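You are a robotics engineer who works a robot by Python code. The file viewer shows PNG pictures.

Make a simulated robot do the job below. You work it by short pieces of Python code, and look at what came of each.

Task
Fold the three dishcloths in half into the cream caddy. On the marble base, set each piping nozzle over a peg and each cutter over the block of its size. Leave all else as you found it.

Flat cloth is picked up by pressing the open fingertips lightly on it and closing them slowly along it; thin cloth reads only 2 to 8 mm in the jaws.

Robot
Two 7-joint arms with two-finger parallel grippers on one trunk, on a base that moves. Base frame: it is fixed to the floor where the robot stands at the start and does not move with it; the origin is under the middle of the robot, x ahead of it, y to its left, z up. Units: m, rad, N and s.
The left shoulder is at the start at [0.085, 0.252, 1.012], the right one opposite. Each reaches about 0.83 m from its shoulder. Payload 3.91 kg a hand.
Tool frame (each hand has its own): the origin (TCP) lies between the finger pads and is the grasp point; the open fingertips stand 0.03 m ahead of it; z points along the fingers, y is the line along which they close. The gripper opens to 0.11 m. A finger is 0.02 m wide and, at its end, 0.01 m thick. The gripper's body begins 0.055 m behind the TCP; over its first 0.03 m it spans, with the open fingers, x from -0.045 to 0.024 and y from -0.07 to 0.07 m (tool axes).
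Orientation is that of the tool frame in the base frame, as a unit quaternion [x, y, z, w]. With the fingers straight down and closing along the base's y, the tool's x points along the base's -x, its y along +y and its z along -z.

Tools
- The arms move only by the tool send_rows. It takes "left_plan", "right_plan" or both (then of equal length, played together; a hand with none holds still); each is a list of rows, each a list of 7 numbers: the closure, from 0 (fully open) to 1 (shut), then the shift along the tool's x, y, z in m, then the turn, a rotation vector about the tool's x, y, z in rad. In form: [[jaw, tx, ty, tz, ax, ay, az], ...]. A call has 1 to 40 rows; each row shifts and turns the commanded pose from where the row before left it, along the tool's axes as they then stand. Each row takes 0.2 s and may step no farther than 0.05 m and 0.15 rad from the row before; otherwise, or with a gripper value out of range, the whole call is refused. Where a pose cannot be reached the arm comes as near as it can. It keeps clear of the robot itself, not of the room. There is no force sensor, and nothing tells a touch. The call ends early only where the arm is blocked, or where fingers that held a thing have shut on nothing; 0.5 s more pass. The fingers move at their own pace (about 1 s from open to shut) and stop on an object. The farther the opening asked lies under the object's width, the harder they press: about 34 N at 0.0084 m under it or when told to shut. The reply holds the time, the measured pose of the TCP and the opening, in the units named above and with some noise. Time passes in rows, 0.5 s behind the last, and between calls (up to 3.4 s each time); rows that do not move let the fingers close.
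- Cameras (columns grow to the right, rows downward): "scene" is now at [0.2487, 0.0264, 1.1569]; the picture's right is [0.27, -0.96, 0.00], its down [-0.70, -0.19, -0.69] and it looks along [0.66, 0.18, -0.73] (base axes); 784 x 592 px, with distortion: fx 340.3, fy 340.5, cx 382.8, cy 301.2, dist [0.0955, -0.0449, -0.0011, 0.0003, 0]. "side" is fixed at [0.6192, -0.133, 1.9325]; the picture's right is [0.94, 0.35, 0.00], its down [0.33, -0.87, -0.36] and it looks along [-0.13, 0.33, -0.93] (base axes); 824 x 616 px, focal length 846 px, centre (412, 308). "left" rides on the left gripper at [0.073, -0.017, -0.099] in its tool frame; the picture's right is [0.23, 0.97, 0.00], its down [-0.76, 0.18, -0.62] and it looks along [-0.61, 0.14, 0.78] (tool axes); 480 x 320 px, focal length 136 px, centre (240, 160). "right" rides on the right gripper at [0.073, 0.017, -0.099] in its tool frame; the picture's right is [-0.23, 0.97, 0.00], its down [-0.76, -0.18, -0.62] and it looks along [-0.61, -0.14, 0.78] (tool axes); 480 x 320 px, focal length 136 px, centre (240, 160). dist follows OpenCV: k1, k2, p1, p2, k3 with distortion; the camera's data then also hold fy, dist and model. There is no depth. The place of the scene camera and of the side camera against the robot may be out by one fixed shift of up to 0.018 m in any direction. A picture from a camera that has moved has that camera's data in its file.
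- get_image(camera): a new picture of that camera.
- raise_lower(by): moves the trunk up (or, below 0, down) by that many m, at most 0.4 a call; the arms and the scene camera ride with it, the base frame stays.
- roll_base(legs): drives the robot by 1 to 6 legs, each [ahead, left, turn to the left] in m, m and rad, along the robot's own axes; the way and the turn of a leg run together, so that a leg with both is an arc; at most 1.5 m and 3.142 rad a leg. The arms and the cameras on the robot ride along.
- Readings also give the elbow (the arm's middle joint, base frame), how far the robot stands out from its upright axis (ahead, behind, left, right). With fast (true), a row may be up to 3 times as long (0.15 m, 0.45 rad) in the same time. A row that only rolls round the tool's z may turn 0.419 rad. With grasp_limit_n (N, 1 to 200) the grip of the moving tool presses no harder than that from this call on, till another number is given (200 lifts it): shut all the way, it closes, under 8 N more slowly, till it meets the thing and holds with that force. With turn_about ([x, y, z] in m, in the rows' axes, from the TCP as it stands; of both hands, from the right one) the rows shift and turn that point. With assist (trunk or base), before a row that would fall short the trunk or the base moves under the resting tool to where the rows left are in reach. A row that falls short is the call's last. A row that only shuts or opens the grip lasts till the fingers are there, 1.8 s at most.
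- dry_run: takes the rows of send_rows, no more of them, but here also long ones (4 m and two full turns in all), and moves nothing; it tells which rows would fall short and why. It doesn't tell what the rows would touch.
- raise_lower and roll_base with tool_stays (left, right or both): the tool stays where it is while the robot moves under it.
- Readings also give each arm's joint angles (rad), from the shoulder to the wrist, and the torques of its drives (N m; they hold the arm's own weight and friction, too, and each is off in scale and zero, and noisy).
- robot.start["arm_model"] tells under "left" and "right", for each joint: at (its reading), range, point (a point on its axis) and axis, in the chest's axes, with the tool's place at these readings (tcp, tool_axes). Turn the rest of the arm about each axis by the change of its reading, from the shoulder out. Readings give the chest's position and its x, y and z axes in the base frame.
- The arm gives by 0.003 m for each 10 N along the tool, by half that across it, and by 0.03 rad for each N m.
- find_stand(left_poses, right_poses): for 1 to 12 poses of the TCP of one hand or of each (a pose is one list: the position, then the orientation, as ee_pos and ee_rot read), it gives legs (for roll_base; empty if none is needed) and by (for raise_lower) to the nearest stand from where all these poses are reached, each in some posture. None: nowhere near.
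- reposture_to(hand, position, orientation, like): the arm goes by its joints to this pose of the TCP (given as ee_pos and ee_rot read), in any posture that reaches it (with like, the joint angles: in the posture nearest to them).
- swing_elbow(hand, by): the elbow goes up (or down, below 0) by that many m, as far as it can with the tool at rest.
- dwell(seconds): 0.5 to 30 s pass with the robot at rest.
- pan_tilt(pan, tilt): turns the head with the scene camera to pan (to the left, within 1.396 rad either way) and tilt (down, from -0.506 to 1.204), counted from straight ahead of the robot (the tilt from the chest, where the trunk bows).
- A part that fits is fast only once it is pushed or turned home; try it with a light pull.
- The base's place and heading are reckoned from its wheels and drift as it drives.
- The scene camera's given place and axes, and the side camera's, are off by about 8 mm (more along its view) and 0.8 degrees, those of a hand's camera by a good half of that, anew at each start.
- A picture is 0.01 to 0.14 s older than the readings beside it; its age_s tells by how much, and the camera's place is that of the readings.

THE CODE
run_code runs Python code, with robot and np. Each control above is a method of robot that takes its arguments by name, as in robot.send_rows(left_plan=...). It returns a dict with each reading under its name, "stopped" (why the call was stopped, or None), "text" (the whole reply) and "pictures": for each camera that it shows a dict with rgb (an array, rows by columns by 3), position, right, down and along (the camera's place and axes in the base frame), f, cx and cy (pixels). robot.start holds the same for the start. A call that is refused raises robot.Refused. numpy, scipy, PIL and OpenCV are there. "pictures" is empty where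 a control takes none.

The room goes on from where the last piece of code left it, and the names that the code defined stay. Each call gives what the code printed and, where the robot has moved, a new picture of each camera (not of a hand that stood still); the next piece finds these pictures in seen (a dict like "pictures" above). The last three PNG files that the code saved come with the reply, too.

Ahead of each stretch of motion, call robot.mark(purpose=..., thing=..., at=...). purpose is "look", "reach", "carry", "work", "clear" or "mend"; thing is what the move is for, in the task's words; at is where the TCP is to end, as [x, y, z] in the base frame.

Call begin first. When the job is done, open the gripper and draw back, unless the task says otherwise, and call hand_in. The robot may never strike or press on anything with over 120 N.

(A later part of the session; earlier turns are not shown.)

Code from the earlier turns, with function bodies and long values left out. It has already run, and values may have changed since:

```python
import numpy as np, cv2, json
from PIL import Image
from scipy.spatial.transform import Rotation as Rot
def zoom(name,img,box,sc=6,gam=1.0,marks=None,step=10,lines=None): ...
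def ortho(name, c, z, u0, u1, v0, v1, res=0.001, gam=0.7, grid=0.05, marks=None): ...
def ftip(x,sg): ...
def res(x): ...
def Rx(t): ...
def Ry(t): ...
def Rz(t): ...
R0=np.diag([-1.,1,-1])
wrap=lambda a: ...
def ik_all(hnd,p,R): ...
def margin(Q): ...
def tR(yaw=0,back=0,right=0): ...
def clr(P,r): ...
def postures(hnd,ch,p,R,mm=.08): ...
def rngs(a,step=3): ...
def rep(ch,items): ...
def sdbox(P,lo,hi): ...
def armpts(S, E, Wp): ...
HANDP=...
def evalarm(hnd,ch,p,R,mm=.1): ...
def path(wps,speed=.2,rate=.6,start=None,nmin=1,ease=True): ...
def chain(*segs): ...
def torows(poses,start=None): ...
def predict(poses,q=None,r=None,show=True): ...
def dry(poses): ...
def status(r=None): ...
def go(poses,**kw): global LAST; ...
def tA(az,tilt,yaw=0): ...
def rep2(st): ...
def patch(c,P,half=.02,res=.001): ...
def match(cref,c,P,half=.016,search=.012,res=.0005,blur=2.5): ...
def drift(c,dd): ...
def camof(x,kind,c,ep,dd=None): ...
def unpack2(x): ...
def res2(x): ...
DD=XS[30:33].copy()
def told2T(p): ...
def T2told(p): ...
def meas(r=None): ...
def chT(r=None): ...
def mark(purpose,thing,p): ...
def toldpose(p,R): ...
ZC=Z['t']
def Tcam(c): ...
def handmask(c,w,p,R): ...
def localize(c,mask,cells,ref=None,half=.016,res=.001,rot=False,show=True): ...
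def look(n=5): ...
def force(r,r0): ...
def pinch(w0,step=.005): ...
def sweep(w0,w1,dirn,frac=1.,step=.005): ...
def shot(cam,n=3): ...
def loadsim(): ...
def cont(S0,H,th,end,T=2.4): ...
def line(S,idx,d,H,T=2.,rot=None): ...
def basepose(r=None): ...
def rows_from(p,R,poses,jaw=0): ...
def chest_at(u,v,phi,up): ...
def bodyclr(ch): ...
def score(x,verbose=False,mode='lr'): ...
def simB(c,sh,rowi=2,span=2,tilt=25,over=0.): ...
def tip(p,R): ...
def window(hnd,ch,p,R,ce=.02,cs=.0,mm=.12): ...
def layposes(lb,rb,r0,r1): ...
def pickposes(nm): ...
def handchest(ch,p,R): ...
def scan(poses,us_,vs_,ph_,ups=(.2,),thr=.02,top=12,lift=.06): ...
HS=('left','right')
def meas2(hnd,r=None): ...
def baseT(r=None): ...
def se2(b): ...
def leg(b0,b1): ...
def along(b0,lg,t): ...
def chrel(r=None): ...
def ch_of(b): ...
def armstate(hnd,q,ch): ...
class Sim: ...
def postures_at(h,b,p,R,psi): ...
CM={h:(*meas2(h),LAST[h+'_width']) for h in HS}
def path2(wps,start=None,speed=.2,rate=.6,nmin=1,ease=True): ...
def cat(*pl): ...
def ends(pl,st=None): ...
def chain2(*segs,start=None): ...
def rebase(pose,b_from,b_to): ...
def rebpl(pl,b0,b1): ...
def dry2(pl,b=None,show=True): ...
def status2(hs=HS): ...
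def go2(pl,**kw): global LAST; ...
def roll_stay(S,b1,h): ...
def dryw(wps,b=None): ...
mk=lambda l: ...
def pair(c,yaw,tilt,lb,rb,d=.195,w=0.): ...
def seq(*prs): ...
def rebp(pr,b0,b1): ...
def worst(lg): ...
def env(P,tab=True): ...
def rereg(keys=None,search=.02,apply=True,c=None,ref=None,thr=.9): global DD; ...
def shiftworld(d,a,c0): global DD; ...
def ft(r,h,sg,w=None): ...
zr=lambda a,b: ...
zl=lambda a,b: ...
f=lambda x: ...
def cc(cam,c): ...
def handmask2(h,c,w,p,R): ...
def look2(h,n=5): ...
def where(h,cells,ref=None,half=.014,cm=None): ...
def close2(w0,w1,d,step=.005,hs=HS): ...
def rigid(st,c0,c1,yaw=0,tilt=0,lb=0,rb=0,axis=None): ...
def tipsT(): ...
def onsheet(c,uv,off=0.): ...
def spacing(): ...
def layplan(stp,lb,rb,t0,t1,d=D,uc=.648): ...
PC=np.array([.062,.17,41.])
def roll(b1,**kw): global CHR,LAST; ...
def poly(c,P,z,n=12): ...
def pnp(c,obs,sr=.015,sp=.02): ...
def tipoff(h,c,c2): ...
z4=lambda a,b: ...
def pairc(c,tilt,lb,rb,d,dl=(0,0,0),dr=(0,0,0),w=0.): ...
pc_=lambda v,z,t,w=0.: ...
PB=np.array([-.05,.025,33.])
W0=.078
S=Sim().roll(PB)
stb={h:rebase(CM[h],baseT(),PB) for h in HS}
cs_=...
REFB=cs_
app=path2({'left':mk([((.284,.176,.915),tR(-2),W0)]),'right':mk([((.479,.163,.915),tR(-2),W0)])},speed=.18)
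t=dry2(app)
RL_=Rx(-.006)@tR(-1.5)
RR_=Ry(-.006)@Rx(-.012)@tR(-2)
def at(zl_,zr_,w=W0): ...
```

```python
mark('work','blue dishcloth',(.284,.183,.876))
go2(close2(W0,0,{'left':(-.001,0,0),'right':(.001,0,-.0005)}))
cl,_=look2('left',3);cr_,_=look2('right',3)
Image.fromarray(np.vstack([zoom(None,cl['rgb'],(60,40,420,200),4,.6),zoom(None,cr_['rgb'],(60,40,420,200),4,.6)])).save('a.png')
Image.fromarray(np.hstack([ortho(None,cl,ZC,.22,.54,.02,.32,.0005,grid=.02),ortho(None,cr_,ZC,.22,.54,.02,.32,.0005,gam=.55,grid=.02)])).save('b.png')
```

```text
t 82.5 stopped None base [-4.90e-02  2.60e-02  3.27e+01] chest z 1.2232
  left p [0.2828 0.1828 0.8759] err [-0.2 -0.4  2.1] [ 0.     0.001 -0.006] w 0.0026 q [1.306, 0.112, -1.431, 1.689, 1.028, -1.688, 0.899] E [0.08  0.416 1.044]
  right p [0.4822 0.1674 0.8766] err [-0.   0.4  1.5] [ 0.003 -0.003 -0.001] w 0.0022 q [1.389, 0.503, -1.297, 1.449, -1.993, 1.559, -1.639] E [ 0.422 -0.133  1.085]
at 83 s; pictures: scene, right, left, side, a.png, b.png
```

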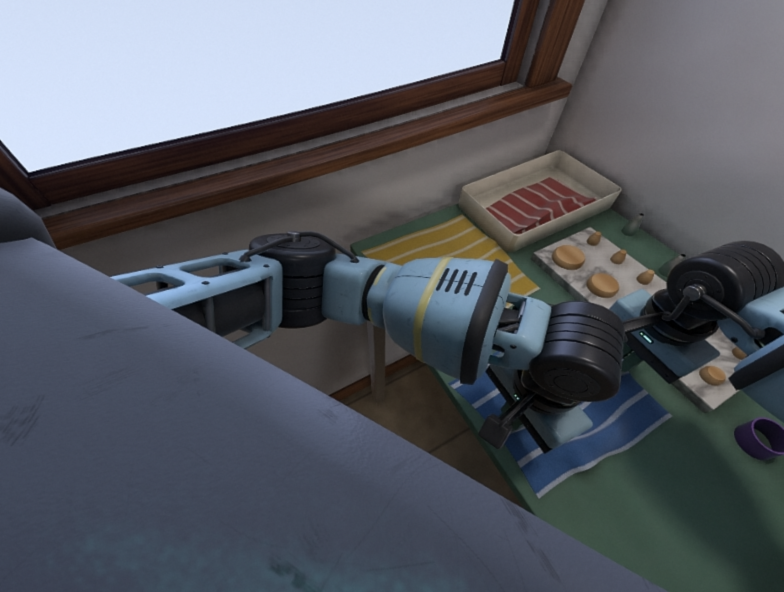

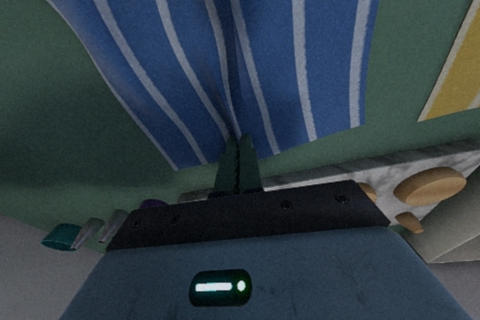

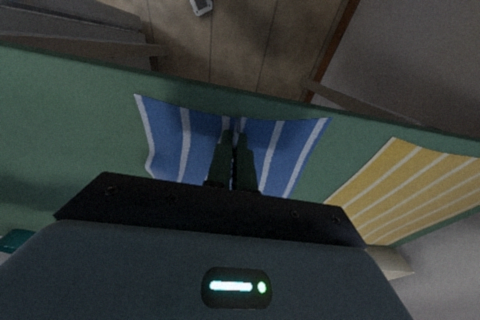

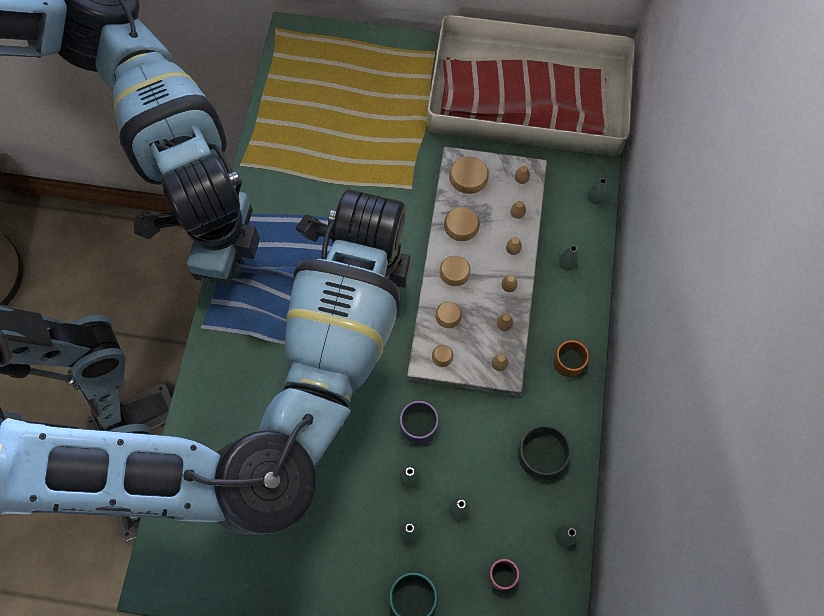

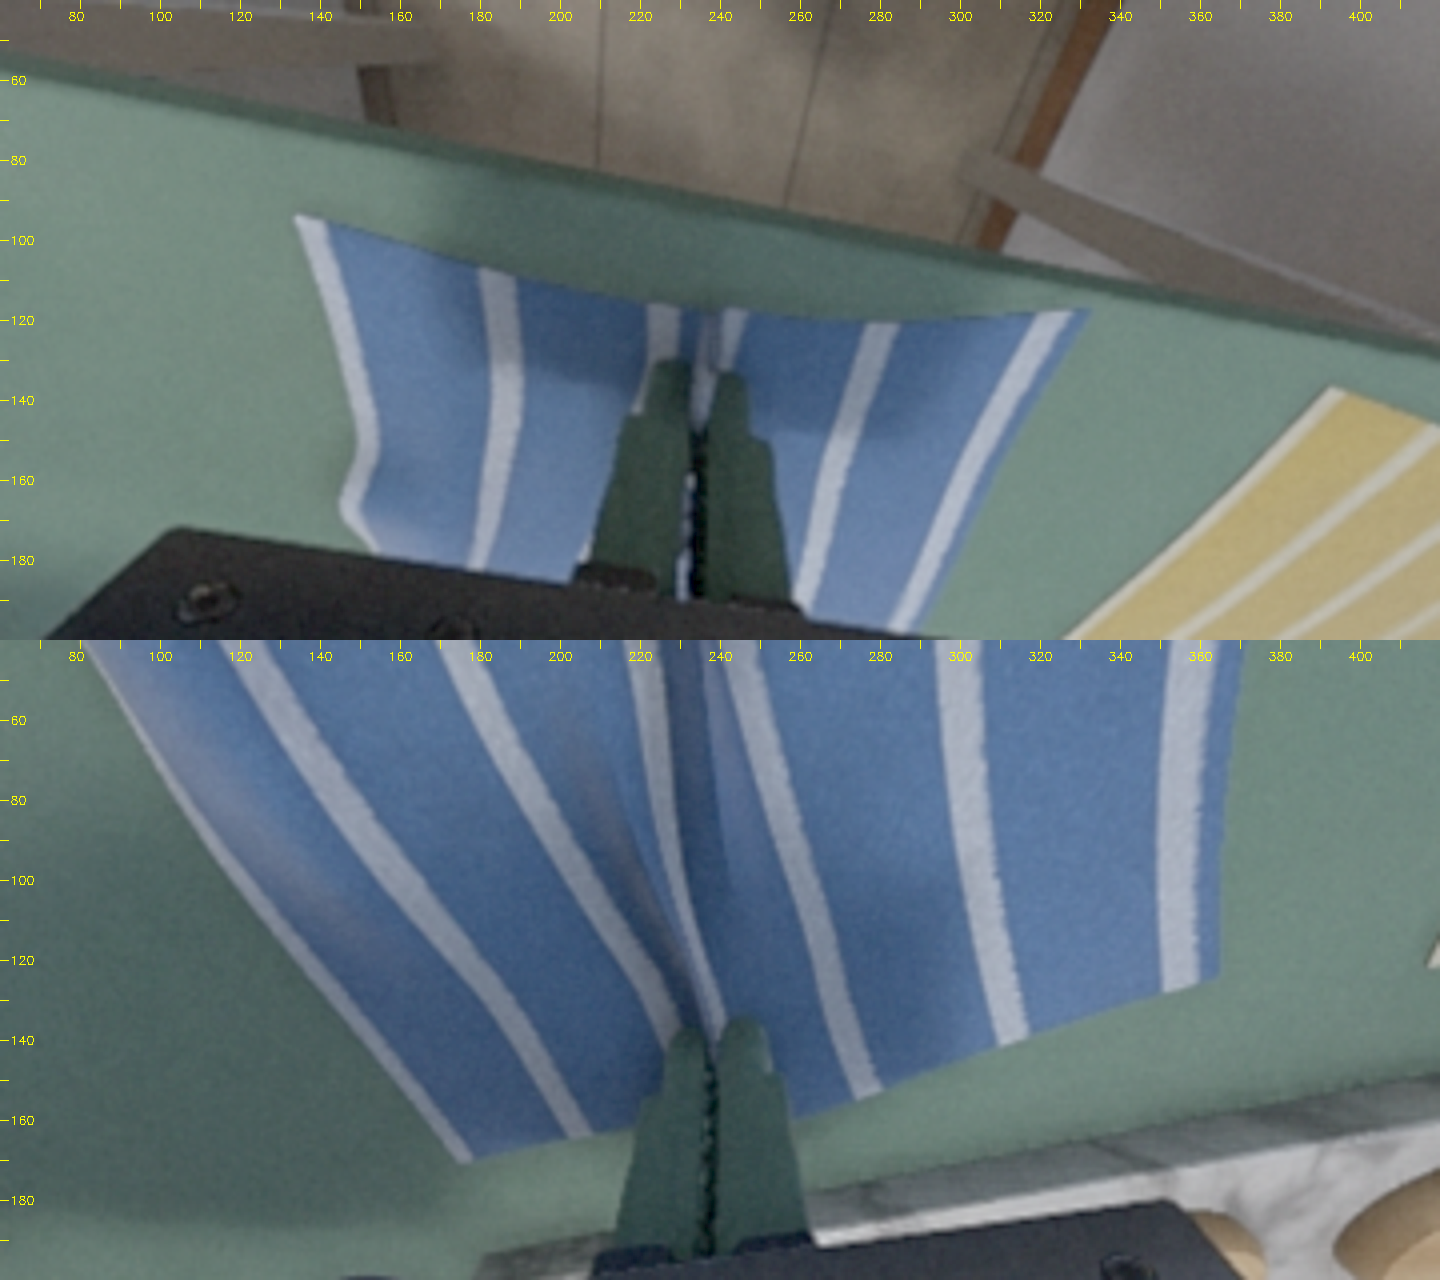

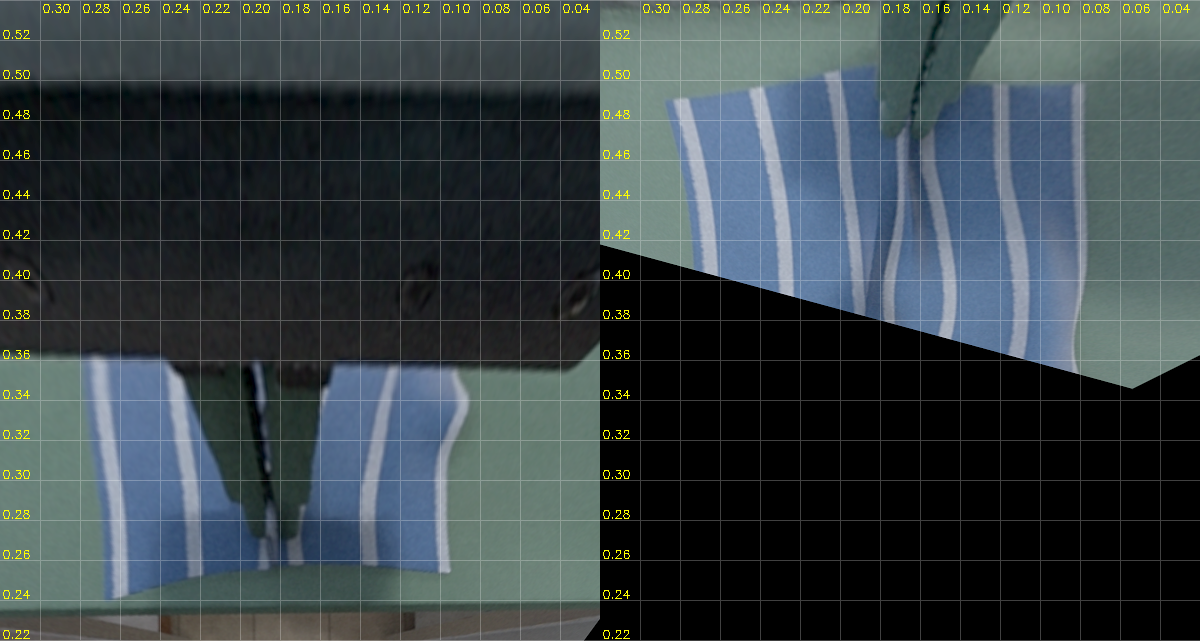

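```python
pR0=CM['right'][0].copy();RR2=Rx(-.004)@CM['right'][1];w1=.036
mark('mend','blue dishcloth',pR0)
pl=chain2(({'right':[(pR0+[0,.003,.006],RR2,.010)]},dict(nmin=2,ease=False)),({'right':[(pR0+[0,.017,.008],RR2,w1)]},dict(nmin=3)),({'right':[(pR0+[0,.017,-.0004],RR2,w1)]},dict(nmin=4)))
go2(pl);c1,_=look2('right',3)
go2(close2(w1,0,{'right':(0,-.017,0)},step=.004,hs=['right']));c2,_=look2('right',3)
Image.fromarray(np.hstack([ortho(None,c1,ZC,.34,.54,.02,.32,.0005,gam=.55,grid=.02),ortho(None,c2,ZC,.34,.54,.02,.32,.0005,gam=.55,grid=.02)])).save('a.png')
```

```text
t 84.4 stopped None base [-4.90e-02  2.50e-02  3.27e+01] chest z 1.2232
  right p [0.4833 0.1842 0.8766] err [1.1 0.2 1.9] [0.001 0.001 0.001] w 0.0357 q [1.407, 0.445, -1.304, 1.375, -1.991, 1.562, -1.655] E [ 0.419 -0.113  1.086]
t 86.8 stopped None base [-4.90e-02  2.50e-02  3.27e+01] chest z 1.2232
  right p [0.4833 0.1681 0.877 ] err [1.1 1.1 2.3] [ 0.001 -0.002  0.003] w 0.0032 q [1.395, 0.499, -1.302, 1.44, -1.99, 1.56, -1.646] E [ 0.422 -0.131  1.086]
at 87 s; pictures: scene, side, a.png
```

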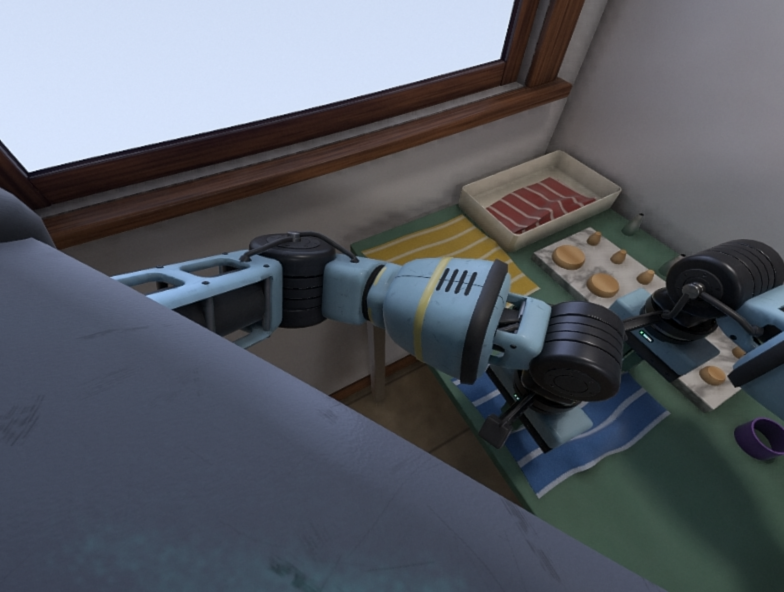

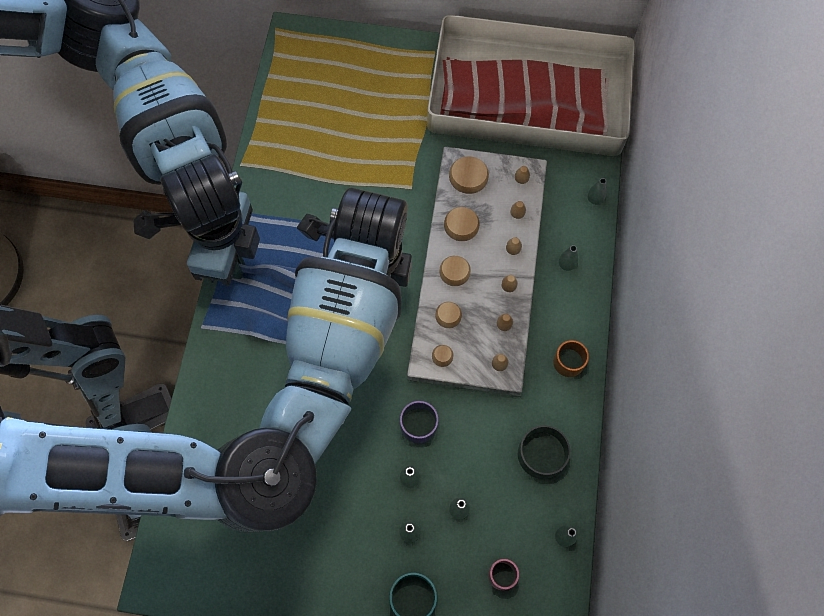

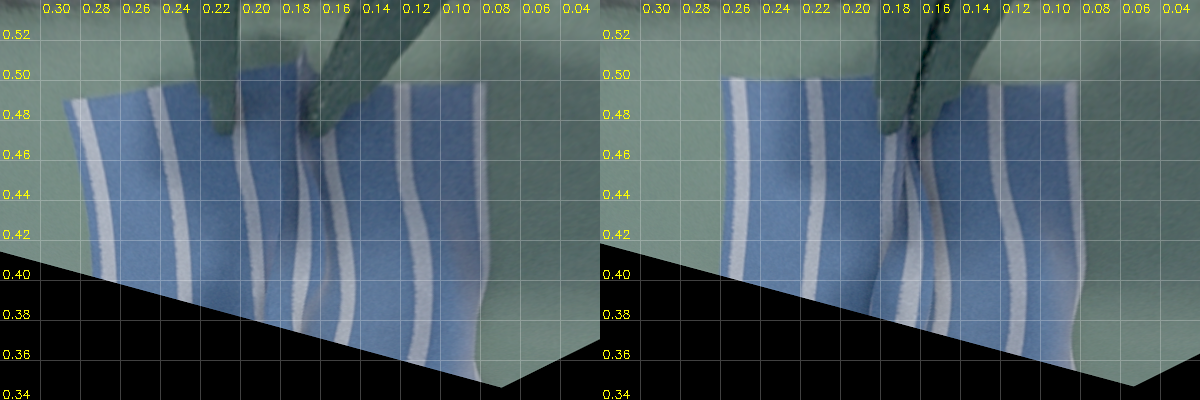

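```python
import inspect
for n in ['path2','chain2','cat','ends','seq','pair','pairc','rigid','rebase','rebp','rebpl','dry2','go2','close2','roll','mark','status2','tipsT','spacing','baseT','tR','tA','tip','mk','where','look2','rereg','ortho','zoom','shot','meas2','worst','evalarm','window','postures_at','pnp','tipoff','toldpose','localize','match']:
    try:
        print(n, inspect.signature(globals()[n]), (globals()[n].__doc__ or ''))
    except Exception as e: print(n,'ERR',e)
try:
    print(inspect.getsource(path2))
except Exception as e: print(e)
print(status2())
print(tipsT(), spacing(), baseT())
print({h:(CM[h][0],CM[h][2]) for h in CM})
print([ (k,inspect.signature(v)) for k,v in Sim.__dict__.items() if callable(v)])
```

```text
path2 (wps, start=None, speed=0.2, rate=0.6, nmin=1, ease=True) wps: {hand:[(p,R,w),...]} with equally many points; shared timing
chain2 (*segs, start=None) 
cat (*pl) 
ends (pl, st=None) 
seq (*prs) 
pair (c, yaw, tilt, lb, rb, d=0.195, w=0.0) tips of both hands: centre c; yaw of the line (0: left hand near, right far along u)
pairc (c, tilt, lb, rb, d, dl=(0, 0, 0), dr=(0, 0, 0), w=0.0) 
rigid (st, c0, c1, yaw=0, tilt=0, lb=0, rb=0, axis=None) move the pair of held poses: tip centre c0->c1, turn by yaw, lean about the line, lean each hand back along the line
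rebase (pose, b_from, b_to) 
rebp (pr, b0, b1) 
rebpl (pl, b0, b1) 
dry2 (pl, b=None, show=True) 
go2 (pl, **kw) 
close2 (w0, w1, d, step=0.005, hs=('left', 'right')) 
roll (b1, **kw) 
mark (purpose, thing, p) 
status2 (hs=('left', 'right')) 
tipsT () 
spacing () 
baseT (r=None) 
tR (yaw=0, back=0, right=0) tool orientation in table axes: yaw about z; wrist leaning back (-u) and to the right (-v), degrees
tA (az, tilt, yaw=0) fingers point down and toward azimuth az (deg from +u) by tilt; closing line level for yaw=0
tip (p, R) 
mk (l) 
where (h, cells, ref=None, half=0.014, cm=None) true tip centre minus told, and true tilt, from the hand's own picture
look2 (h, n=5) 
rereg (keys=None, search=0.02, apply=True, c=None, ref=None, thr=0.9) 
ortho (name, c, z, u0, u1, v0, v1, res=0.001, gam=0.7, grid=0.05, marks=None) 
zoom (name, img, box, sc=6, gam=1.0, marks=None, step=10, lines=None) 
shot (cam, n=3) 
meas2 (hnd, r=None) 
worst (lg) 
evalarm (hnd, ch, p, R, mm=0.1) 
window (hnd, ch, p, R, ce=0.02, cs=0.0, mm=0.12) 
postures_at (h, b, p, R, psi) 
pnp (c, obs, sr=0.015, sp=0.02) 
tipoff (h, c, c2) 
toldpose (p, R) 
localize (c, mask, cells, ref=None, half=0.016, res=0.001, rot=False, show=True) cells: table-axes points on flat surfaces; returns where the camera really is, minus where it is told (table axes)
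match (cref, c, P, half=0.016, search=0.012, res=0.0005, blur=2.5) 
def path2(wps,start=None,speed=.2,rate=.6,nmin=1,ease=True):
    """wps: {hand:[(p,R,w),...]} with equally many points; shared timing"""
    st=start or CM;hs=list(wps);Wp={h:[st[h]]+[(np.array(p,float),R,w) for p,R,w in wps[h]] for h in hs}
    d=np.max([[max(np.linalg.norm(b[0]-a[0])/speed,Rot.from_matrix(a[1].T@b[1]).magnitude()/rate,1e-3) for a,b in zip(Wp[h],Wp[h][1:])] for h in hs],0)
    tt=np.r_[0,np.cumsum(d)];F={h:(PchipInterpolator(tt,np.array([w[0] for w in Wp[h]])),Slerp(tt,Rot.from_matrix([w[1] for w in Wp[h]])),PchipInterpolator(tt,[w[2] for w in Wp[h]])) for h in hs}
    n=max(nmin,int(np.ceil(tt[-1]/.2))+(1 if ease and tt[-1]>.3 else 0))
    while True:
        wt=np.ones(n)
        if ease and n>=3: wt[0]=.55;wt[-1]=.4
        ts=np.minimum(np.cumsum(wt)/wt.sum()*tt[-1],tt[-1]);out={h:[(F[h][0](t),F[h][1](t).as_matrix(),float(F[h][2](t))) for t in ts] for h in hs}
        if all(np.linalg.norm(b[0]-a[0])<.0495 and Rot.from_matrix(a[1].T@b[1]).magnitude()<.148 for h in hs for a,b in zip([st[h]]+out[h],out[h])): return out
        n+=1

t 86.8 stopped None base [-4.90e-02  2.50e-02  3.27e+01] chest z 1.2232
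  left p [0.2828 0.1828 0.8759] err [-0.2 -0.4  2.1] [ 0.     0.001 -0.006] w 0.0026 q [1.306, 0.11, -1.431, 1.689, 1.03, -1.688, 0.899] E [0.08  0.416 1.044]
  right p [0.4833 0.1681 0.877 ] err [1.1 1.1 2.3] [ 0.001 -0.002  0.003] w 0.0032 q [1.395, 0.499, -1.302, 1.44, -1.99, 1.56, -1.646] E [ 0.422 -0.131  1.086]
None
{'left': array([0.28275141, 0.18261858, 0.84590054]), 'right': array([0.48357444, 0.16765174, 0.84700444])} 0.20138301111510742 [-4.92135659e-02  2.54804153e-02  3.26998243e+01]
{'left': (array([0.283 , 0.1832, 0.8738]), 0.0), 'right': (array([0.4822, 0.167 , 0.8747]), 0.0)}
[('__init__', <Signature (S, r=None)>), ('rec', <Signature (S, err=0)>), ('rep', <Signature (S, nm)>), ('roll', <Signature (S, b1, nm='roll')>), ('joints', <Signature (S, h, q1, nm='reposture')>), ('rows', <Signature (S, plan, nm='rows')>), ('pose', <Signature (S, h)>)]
at 87 s; pictures: none, as the robot has not moved
```

```python
s=shot('side',3);Image.fromarray(s['rgb']).save('s.png')
sc=shot('scene',3);Image.fromarray(sc['rgb']).save('sc.png')
print(PC,DD, HANDP.shape)
```

```text
[ 0.062  0.17  41.   ] [0.00828599 0.00532562 0.03096191] (16, 3)
at 87 s; pictures: s.png, sc.png
```

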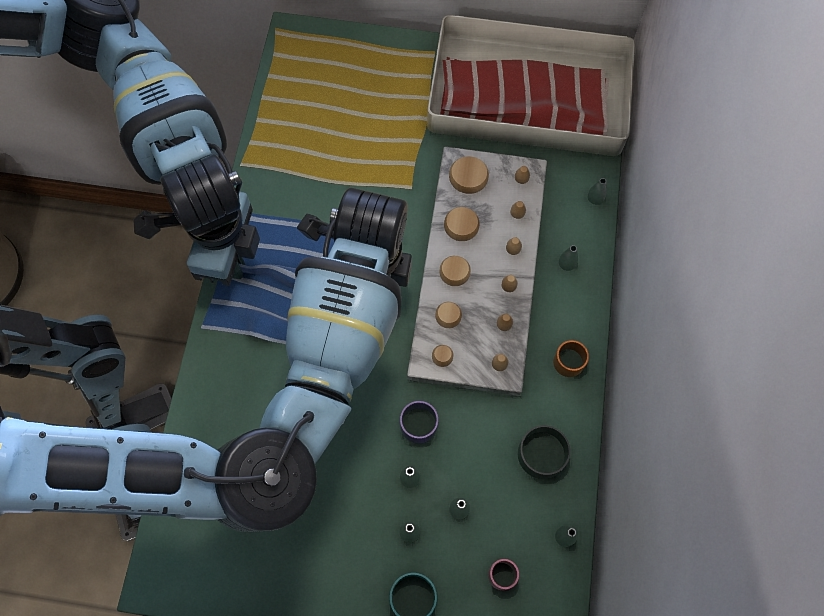

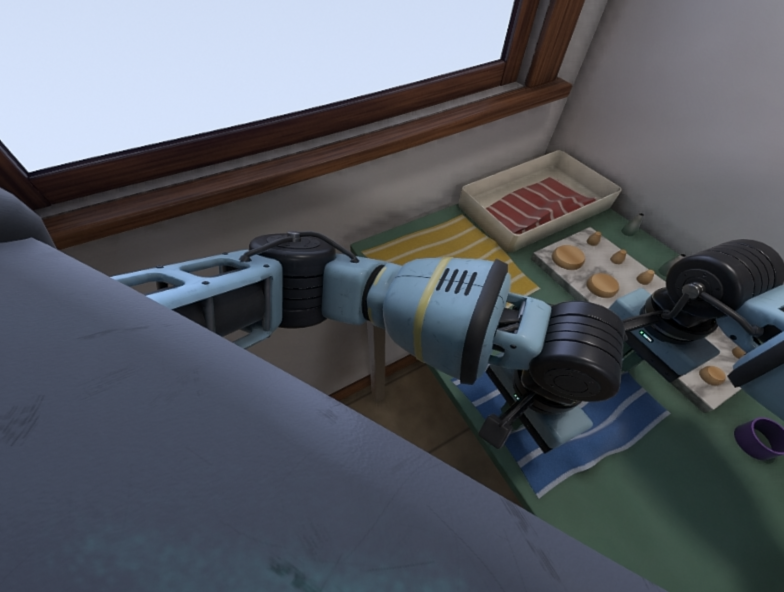

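```python
for h in HS: print(h, Rot.from_matrix(CM[h][1]@R0.T).as_rotvec(degrees=True).round(1))
G0={h:(CM[h][0]+[0,0,.002],CM[h][1],0.) for h in HS}
tp={h:G0[h][0]+.03*G0[h][1][:,2] for h in HS};c0=(tp['left']+tp['right'])/2;print(tp,c0,np.linalg.norm(tp['left']-tp['right']))
dd=.196;dl=np.array([0,.006,-.002])
carry=rebp(pairc((.635,.53,1.04),36,12,20,dd,dl),PC,baseT())
tc={h:carry[h][0]+.03*carry[h][1][:,2] for h in HS};print(tc)
for h in HS: print(h, Rot.from_matrix(carry[h][1]@R0.T).as_rotvec(degrees=True).round(1))
def squeeze(pr,dsp):
    t={h:pr[h][0]+.03*pr[h][1][:,2] for h in HS};a=t['right']-t['left'];a/=np.linalg.norm(a)
    return {'left':(pr['left'][0]+a*dsp/2,*pr['left'][1:]),'right':(pr['right'][0]-a*dsp/2,*pr['right'][1:])}
A1=squeeze(rigid(G0,c0,c0+[0,0,.03]),.002);A2=squeeze(rigid(G0,c0,c0+[0,0.004,.11],tilt=4),.003);A3=squeeze(rigid(G0,c0,c0+[.01,0.035,.165],tilt=10,yaw=-1),.003)
plA=path2(seq(A1,A2,A3),speed=.11)
plB=path2(seq(carry),start=ends(plA),speed=.16,rate=.5)
S=Sim().rows(plA,'lift').rows(plB,'carry').roll(PC)
print(len(plA['left']),len(plB['left']))
```

```text
left [-0.3 -0.  -1.5]
right [-0.9 -0.4 -2. ]
{'left': array([0.283     , 0.18302   , 0.84580054]), 'right': array([0.48237999, 0.16652002, 0.84670438])} [0.38268999 0.17477001 0.84625246] 0.20006360242822188
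{'left': array([0.47364645, 0.31907605, 1.038     ]), 'right': array([0.66672727, 0.28484449, 1.04      ])}
left [ 35.  -14.2 -11.8]
right [ 34.2 -21.9 -14.2]
lift: gap 0.039 body 0.082 err 0.000
   l arm 0.140 hand 0.349 chest 0.024 lim -0.02(j6) minz 0.886 | p [0.294 0.215 1.04 ] E [0.12 0.42 1.14] q [ 1.59  0.06 -1.27  1.76  1.23 -2.03  0.96]
   r arm 0.109 hand 0.270 chest 0.074 lim 0.30(j6) minz 0.887 | p [0.49  0.195 1.041] E [ 0.44 -0.13  1.15] q [ 1.59  0.52 -1.14  1.55 -1.83  1.7  -1.57]
carry: gap 0.022 body 0.082 err 0.000
   l arm 0.158 hand 0.296 chest 0.003 lim -0.01(j6) minz 1.042 | p [0.465 0.303 1.062] E [0.15 0.37 1.2 ] q [ 1.82 -0.12 -1.52  1.15  0.86 -1.72  0.42]
   r arm 0.114 hand 0.133 chest 0.065 lim 0.35(j6) minz 1.043 | p [0.654 0.27  1.063] E [ 0.43 -0.09  1.15] q [ 1.6   0.41 -1.09  1.12 -2.18  1.12 -1.67]
roll: gap 0.022 body 0.034 err 0.000
   l arm 0.051 hand 0.110 chest 0.003 lim 0.29(j2) minz 1.062 | p [0.531 0.519 1.062] E [0.21 0.54 1.2 ] q [ 1.82 -0.12 -1.52  1.15  0.86 -1.72  0.42]
   r arm 0.100 hand 0.061 chest 0.065 lim 0.68(j5) minz 1.063 | p [0.723 0.513 1.063] E [0.56 0.12 1.15] q [ 1.6   0.41 -1.09  1.12 -2.18  1.12 -1.67]
9 8
at 87 s; pictures: none, as the robot has not moved
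```

```python
for (t2,l2,r2,t3,l3,r3,du2,du3) in [(4,5,5,12,10,12,0,.02),(8,6,8,18,10,14,0.005,.03),(8,3,6,18,6,12,.005,.03),(0,8,8,8,12,14,0.005,.03)]:
    A1=squeeze(rigid(G0,c0,c0+[0,0,.03]),.002);A2=squeeze(rigid(G0,c0,c0+[du2,0.004,.11],tilt=t2,lb=l2,rb=r2),.003);A3=squeeze(rigid(G0,c0,c0+[du3,0.03,.165],tilt=t3,yaw=-1,lb=l3,rb=r3),.003)
    plA=path2(seq(A1,A2,A3),speed=.11);plB=path2(seq(carry),start=ends(plA),speed=.16,rate=.5)
    print(t2,l2,r2,t3,l3,r3);S=Sim().rows(plA,'lift').rows(plB,'carry')
```

```text
4 5 5 12 10 12
lift: gap 0.031 body 0.082 err 0.000
   l arm 0.137 hand 0.354 chest 0.028 lim 0.05(j6) minz 0.886 | p [0.299 0.209 1.04 ] E [0.11 0.43 1.13] q [ 1.59  0.09 -1.3   1.88  1.1  -1.96  0.99]
   r arm 0.108 hand 0.278 chest 0.074 lim 0.31(j6) minz 0.887 | p [0.494 0.19  1.041] E [ 0.44 -0.14  1.15] q [ 1.6   0.56 -1.19  1.7  -2.02  1.67 -1.46]
carry: gap 0.022 body 0.082 err 0.000
   l arm 0.150 hand 0.296 chest 0.003 lim 0.06(j6) minz 1.042 | p [0.465 0.303 1.062] E [0.15 0.37 1.2 ] q [ 1.82 -0.12 -1.52  1.15  0.85 -1.72  0.42]
   r arm 0.110 hand 0.133 chest 0.065 lim 0.37(j6) minz 1.042 | p [0.654 0.27  1.063] E [ 0.43 -0.09  1.15] q [ 1.6   0.41 -1.09  1.12 -2.18  1.12 -1.67]
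8 6 8 18 10 14
lift: gap 0.028 body 0.082 err 0.000
   l arm 0.140 hand 0.364 chest 0.022 lim 0.01(j6) minz 0.886 | p [0.309 0.206 1.039] E [0.13 0.42 1.14] q [ 1.62  0.04 -1.35  1.83  1.05 -1.99  0.98]
   r arm 0.101 hand 0.275 chest 0.074 lim 0.37(j6) minz 0.887 | p [0.502 0.187 1.04 ] E [ 0.44 -0.16  1.14] q [ 1.56  0.62 -1.17  1.76 -2.08  1.58 -1.45]
carry: gap 0.022 body 0.082 err 0.000
   l arm 0.166 hand 0.296 chest 0.003 lim 0.03(j6) minz 1.041 | p [0.465 0.303 1.062] E [0.15 0.37 1.2 ] q [ 1.82 -0.12 -1.52  1.15  0.86 -1.72  0.42]
   r arm 0.104 hand 0.133 chest 0.065 lim 0.47(j6) minz 1.042 | p [0.654 0.27  1.063] E [ 0.43 -0.09  1.15] q [ 1.6   0.41 -1.09  1.12 -2.18  1.12 -1.67]
8 3 6 18 6 12
lift: gap 0.023 body 0.082 err 0.000
   l arm 0.140 hand 0.366 chest 0.019 lim -0.02(j6) minz 0.886 | p [0.311 0.206 1.039] E [0.13 0.41 1.15] q [ 1.63  0.01 -1.35  1.76  1.1  -2.02  0.97]
   r arm 0.100 hand 0.272 chest 0.074 lim 0.37(j6) minz 0.887 | p [0.503 0.187 1.04 ] E [ 0.44 -0.16  1.14] q [ 1.56  0.62 -1.16  1.74 -2.04  1.57 -1.47]
carry: gap 0.021 body 0.082 err 0.000
   l arm 0.174 hand 0.296 chest 0.003 lim 0.00(j6) minz 1.041 | p [0.465 0.303 1.062] E [0.15 0.37 1.21] q [ 1.82 -0.12 -1.53  1.15  0.86 -1.72  0.42]
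   r arm 0.104 hand 0.133 chest 0.065 lim 0.47(j6) minz 1.042 | p [0.654 0.27  1.063] E [ 0.43 -0.09  1.15] q [ 1.6   0.41 -1.08  1.12 -2.18  1.12 -1.67]
0 8 8 8 12 14
lift: gap 0.032 body 0.082 err 0.000
   l arm 0.127 hand 0.347 chest 0.030 lim 0.12(j6) minz 0.886 | p [0.308 0.211 1.04 ] E [0.11 0.44 1.13] q [ 1.57  0.12 -1.27  1.87  1.1  -1.89  0.96]
   r arm 0.113 hand 0.273 chest 0.074 lim 0.25(j6) minz 0.887 | p [0.503 0.192 1.041] E [ 0.44 -0.13  1.16] q [ 1.63  0.52 -1.22  1.64 -2.04  1.72 -1.49]
carry: gap 0.022 body 0.082 err 0.000
   l arm 0.143 hand 0.296 chest 0.003 lim 0.12(j6) minz 1.042 | p [0.465 0.303 1.062] E [0.15 0.37 1.2 ] q [ 1.81 -0.12 -1.52  1.15  0.85 -1.72  0.42]
   r arm 0.115 hand 0.133 chest 0.065 lim 0.34(j6) minz 1.043 | p [0.654 0.27  1.063] E [ 0.43 -0.09  1.15] q [ 1.61  0.41 -1.09  1.12 -2.18  1.12 -1.67]
at 87 s; pictures: none, as the robot has not moved
```

```python
A1=squeeze(rigid(G0,c0,c0+[0,0,.03],lb=1,rb=1),.002);A2=squeeze(rigid(G0,c0,c0+[.005,0.004,.11],tilt=0,lb=8,rb=8),.003);A3=squeeze(rigid(G0,c0,c0+[.03,0.03,.175],tilt=8,yaw=-1,lb=12,rb=14),.003)
plA=path2(seq(A1,A2,A3),speed=.11)
Sim().rows(plA,'lift');dry2(plA)
mark('work','blue dishcloth',A3['right'][0])
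go2(plA);print(spacing(),tipsT())
```

```text
lift: gap 0.032 body 0.082 err 0.000
   l arm 0.126 hand 0.348 chest 0.030 lim 0.10(j6) minz 0.885 | p [0.308 0.211 1.05 ] E [0.11 0.44 1.14] q [ 1.59  0.12 -1.25  1.87  1.12 -1.9   0.96]
   r arm 0.112 hand 0.273 chest 0.074 lim 0.25(j6) minz 0.886 | p [0.503 0.192 1.051] E [ 0.44 -0.13  1.16] q [ 1.64  0.52 -1.22  1.63 -2.02  1.74 -1.49]
10 rows: every row is in reach
t 89.2 stopped None base [-4.90e-02  2.50e-02  3.27e+01] chest z 1.2232
  left p [0.3077 0.2118 1.0501] err [-0.3  0.4  0.2] [0.004 0.003 0.002] w 0.0026 q [1.747, 0.154, -1.405, 1.873, 1.253, -1.749, 1.028] E [0.111 0.452 1.183]
  right p [0.5043 0.1923 1.0521] err [1.3 0.2 1.6] [-0.     0.003  0.003] w 0.0032 q [1.634, 0.515, -1.194, 1.632, -2.032, 1.749, -1.506] E [ 0.443 -0.125  1.159]
0.1987992506672704 {'left': array([0.31420507, 0.21513674, 1.02100945]), 'right': array([0.51197955, 0.19510194, 1.02324609])}
at 89 s; pictures: scene, right, left, side
```

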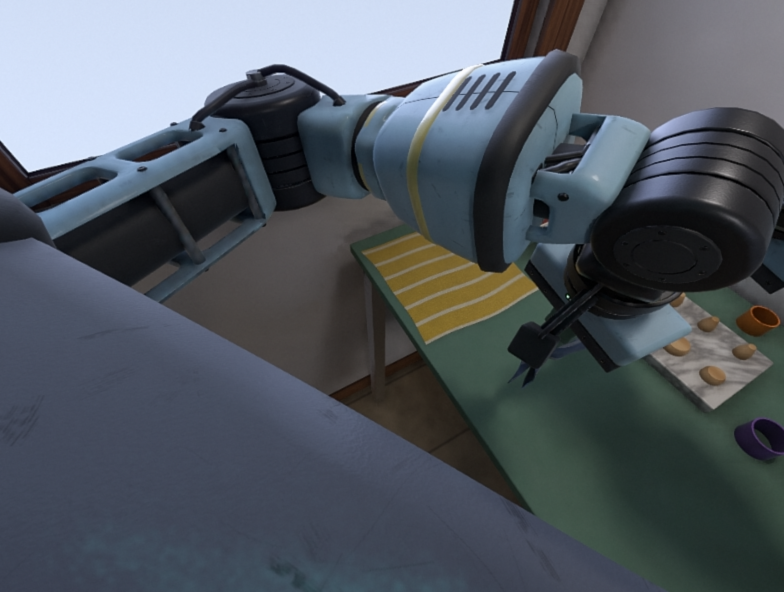

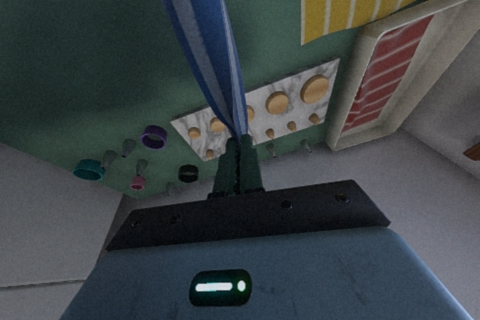

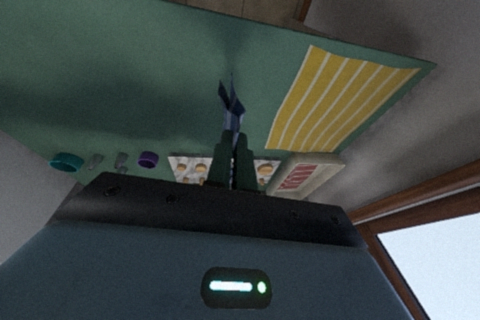

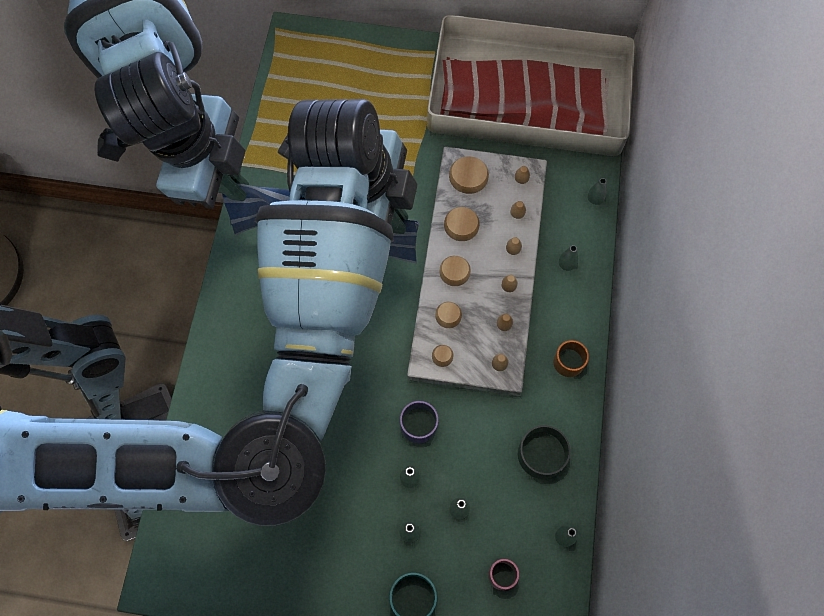

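```python
cl=shot('left',4);sc=shot('scene',4);s=shot('side',4)
zoom('a.png',cl['rgb'],(190,50,290,170),6,.6)
zoom('b.png',s['rgb'],(200,160,440,280),4,.6)
plB=path2(seq(carry),speed=.16,rate=.5)
S=Sim().rows(plB,'carry').roll(PC)
uc=.652
pc_=lambda v,z,t,w=0.:pairc((uc,v,z),t,12,20,dd,dl,w=w)
st=ends(rebpl(plB,baseT(),PC))
p1=path2(seq(pc_(.57,1.012,39),pc_(.587,.968,39)),start=st,speed=.09)
p2=path2(seq(pc_(.580,.948,37),pc_(.538,.904,32),pc_(.492,.874,26)),start=ends(p1),speed=.07,rate=.4)
S.rows(p1,'down').rows(p2,'lay')
```

```text
carry: gap 0.022 body 0.082 err 0.000
   l arm 0.148 hand 0.296 chest 0.003 lim 0.26(j6) minz 1.051 | p [0.465 0.303 1.062] E [0.15 0.37 1.23] q [ 1.9  -0.12 -1.65  1.15  1.   -1.64  0.47]
   r arm 0.116 hand 0.133 chest 0.065 lim 0.31(j6) minz 1.052 | p [0.654 0.27  1.063] E [ 0.43 -0.09  1.15] q [ 1.6   0.41 -1.07  1.12 -2.19  1.13 -1.68]
roll: gap 0.022 body 0.034 err 0.000
   l arm 0.052 hand 0.110 chest 0.003 lim 0.28(j2) minz 1.062 | p [0.531 0.519 1.062] E [0.21 0.54 1.23] q [ 1.9  -0.12 -1.65  1.15  1.   -1.64  0.47]
   r arm 0.100 hand 0.061 chest 0.065 lim 0.67(j5) minz 1.063 | p [0.723 0.513 1.063] E [0.56 0.12 1.15] q [ 1.6   0.41 -1.07  1.12 -2.19  1.13 -1.68]
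down: gap 0.022 body 0.034 err 0.000
   l arm 0.053 hand 0.026 chest 0.001 lim 0.26(j2) minz 0.989 | p [0.548 0.574 0.989] E [0.22 0.54 1.19] q [ 1.79 -0.13 -1.75  0.95  0.9  -1.46  0.4 ]
   r arm 0.083 hand 0.025 chest 0.037 lim 0.56(j2) minz 0.990 | p [0.74  0.569 0.99 ] E [0.52 0.19 1.14] q [ 1.57  0.16 -1.07  0.63 -2.16  0.84 -1.88]
lay: gap 0.021 body 0.034 err 0.000
   l arm 0.058 hand 0.023 chest -0.011 lim 0.16(j2) minz 0.898 | p [0.548 0.485 0.898] E [0.22 0.5  1.14] q [ 1.62 -0.24 -1.72  0.87  0.94 -1.36  0.49]
   r arm 0.083 hand 0.023 chest 0.037 lim 0.56(j2) minz 0.899 | p [0.74  0.48  0.899] E [0.54 0.13 1.09] q [ 1.43  0.36 -1.16  0.9  -2.24  0.97 -1.8 ]
at 90 s; pictures: a.png, b.png
```

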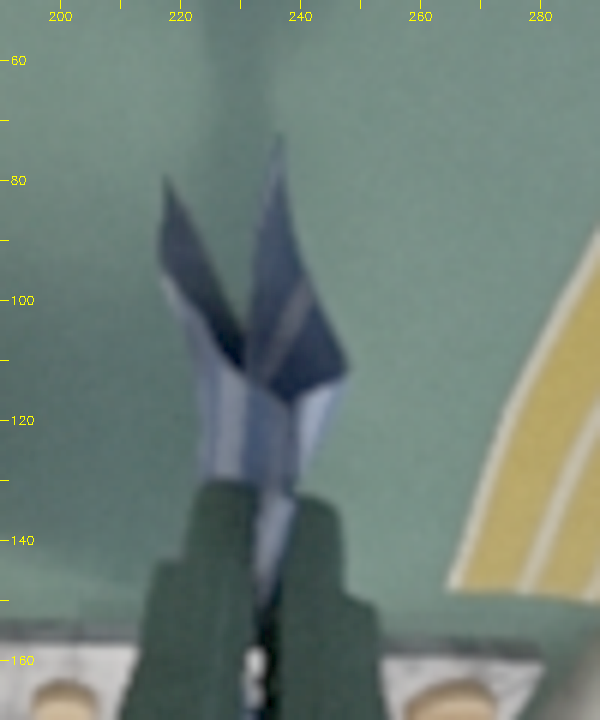

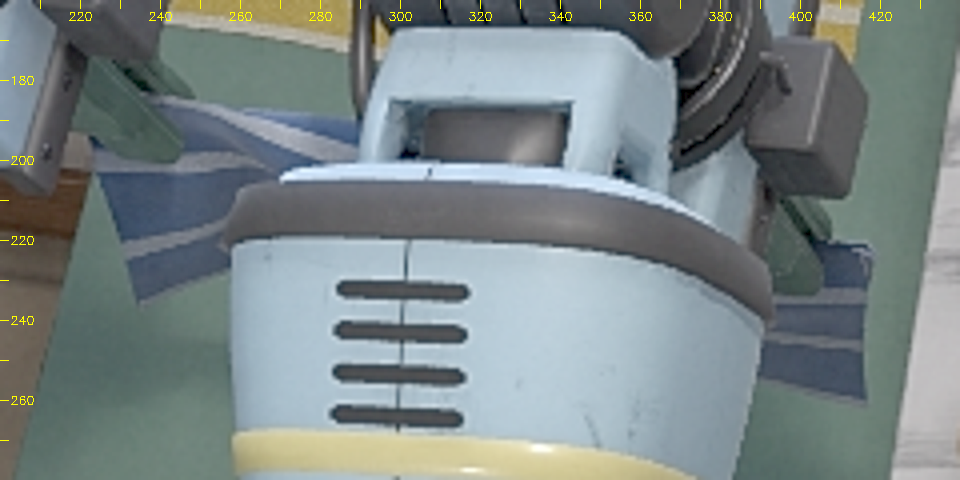

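```python
dd=.195
carry=rebp(pairc((.635,.53,1.04),36,12,20,dd,dl),PC,baseT())
plB=path2(seq(carry),speed=.16,rate=.5);dry2(plB)
mark('carry','blue dishcloth',pairc((.635,.53,1.04),36,12,20,dd,dl)['right'][0])
go2(plB);roll(PC);rereg(search=.025,thr=.85);print(baseT(),tipsT(),spacing())
```

```text
7 rows: every row is in reach
t 91.7 stopped None base [-4.90e-02  2.50e-02  3.27e+01] chest z 1.2236
  left p [0.4651 0.3031 1.0611] err [-0.4  0.3 -0.6] [-0.     0.004 -0.004] w 0.0026 q [1.899, -0.117, -1.644, 1.15, 0.993, -1.646, 0.466] E [0.155 0.374 1.227]
  right p [0.6554 0.2702 1.0631] err [1.7 0.2 0.3] [0.001 0.001 0.002] w 0.0032 q [1.602, 0.408, -1.08, 1.117, -2.178, 1.122, -1.682] E [ 0.435 -0.093  1.15 ]
t 93.8 stopped None base [ 0.062  0.168 41.638] chest z 1.2236
  left p [0.5293 0.5229 1.0614] err [0. 0. 0.] [0. 0. 0.] w 0.0026 q [1.899, -0.117, -1.644, 1.15, 0.993, -1.646, 0.466] E [0.212 0.546 1.227]
  right p [0.7218 0.5182 1.064 ] err [0. 0. 0.] [0. 0. 0.] w 0.0032 q [1.604, 0.41, -1.08, 1.119, -2.178, 1.124, -1.681] E [0.559 0.127 1.15 ]
n 5 shift mm [1.9 1.7] at [0.55 0.39] turn deg -0.08 median res 0.09 ['m_fl', 'm_nl', 't_y5', 't_y6', 't_yfr']
[ 0.06350671  0.17020961 41.55695318] {'left': array([0.53757796, 0.54180465, 1.03762117]), 'right': array([0.73406686, 0.53628438, 1.04117122])} 0.19659848661858612
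at 94 s; pictures: scene, right, left, side
```

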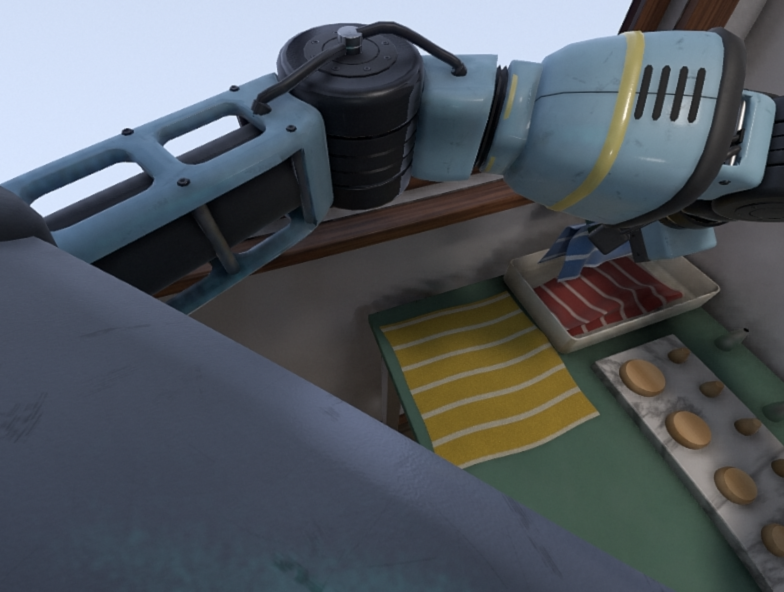

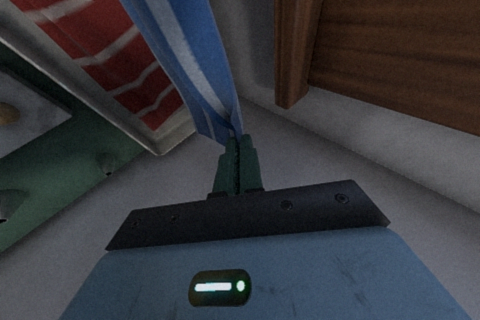

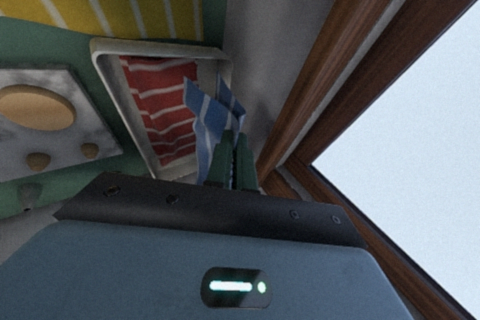

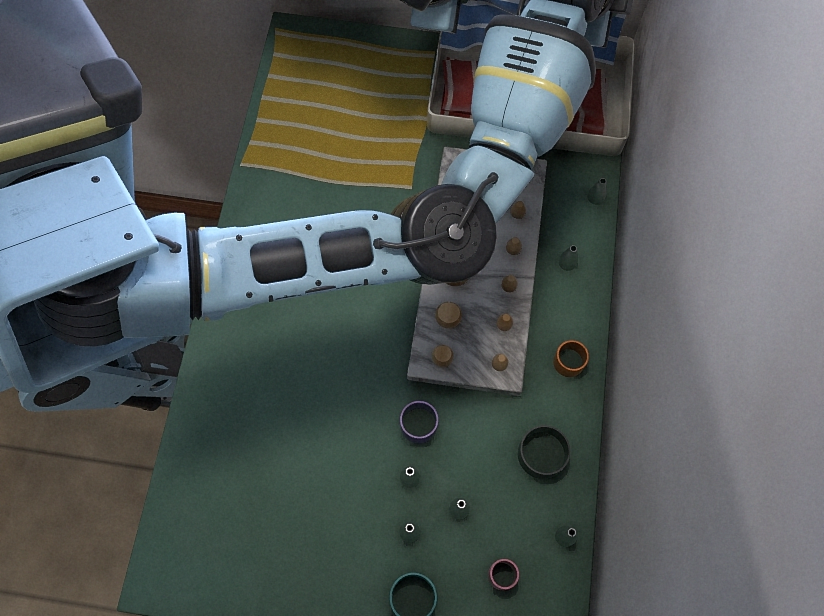

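```python
cl=shot('left',4);cr=shot('right',4);sc=shot('scene',4);s=shot('side',4)
zoom('a.png',sc['rgb'],(490,200,730,360),4,.6)
zoom('b.png',s['rgb'],(410,0,650,150),4,.6)
zoom('c.png',cl['rgb'],(80,20,280,200),4,.6)
```

```text
at 95 s; pictures: a.png, b.png, c.png
```

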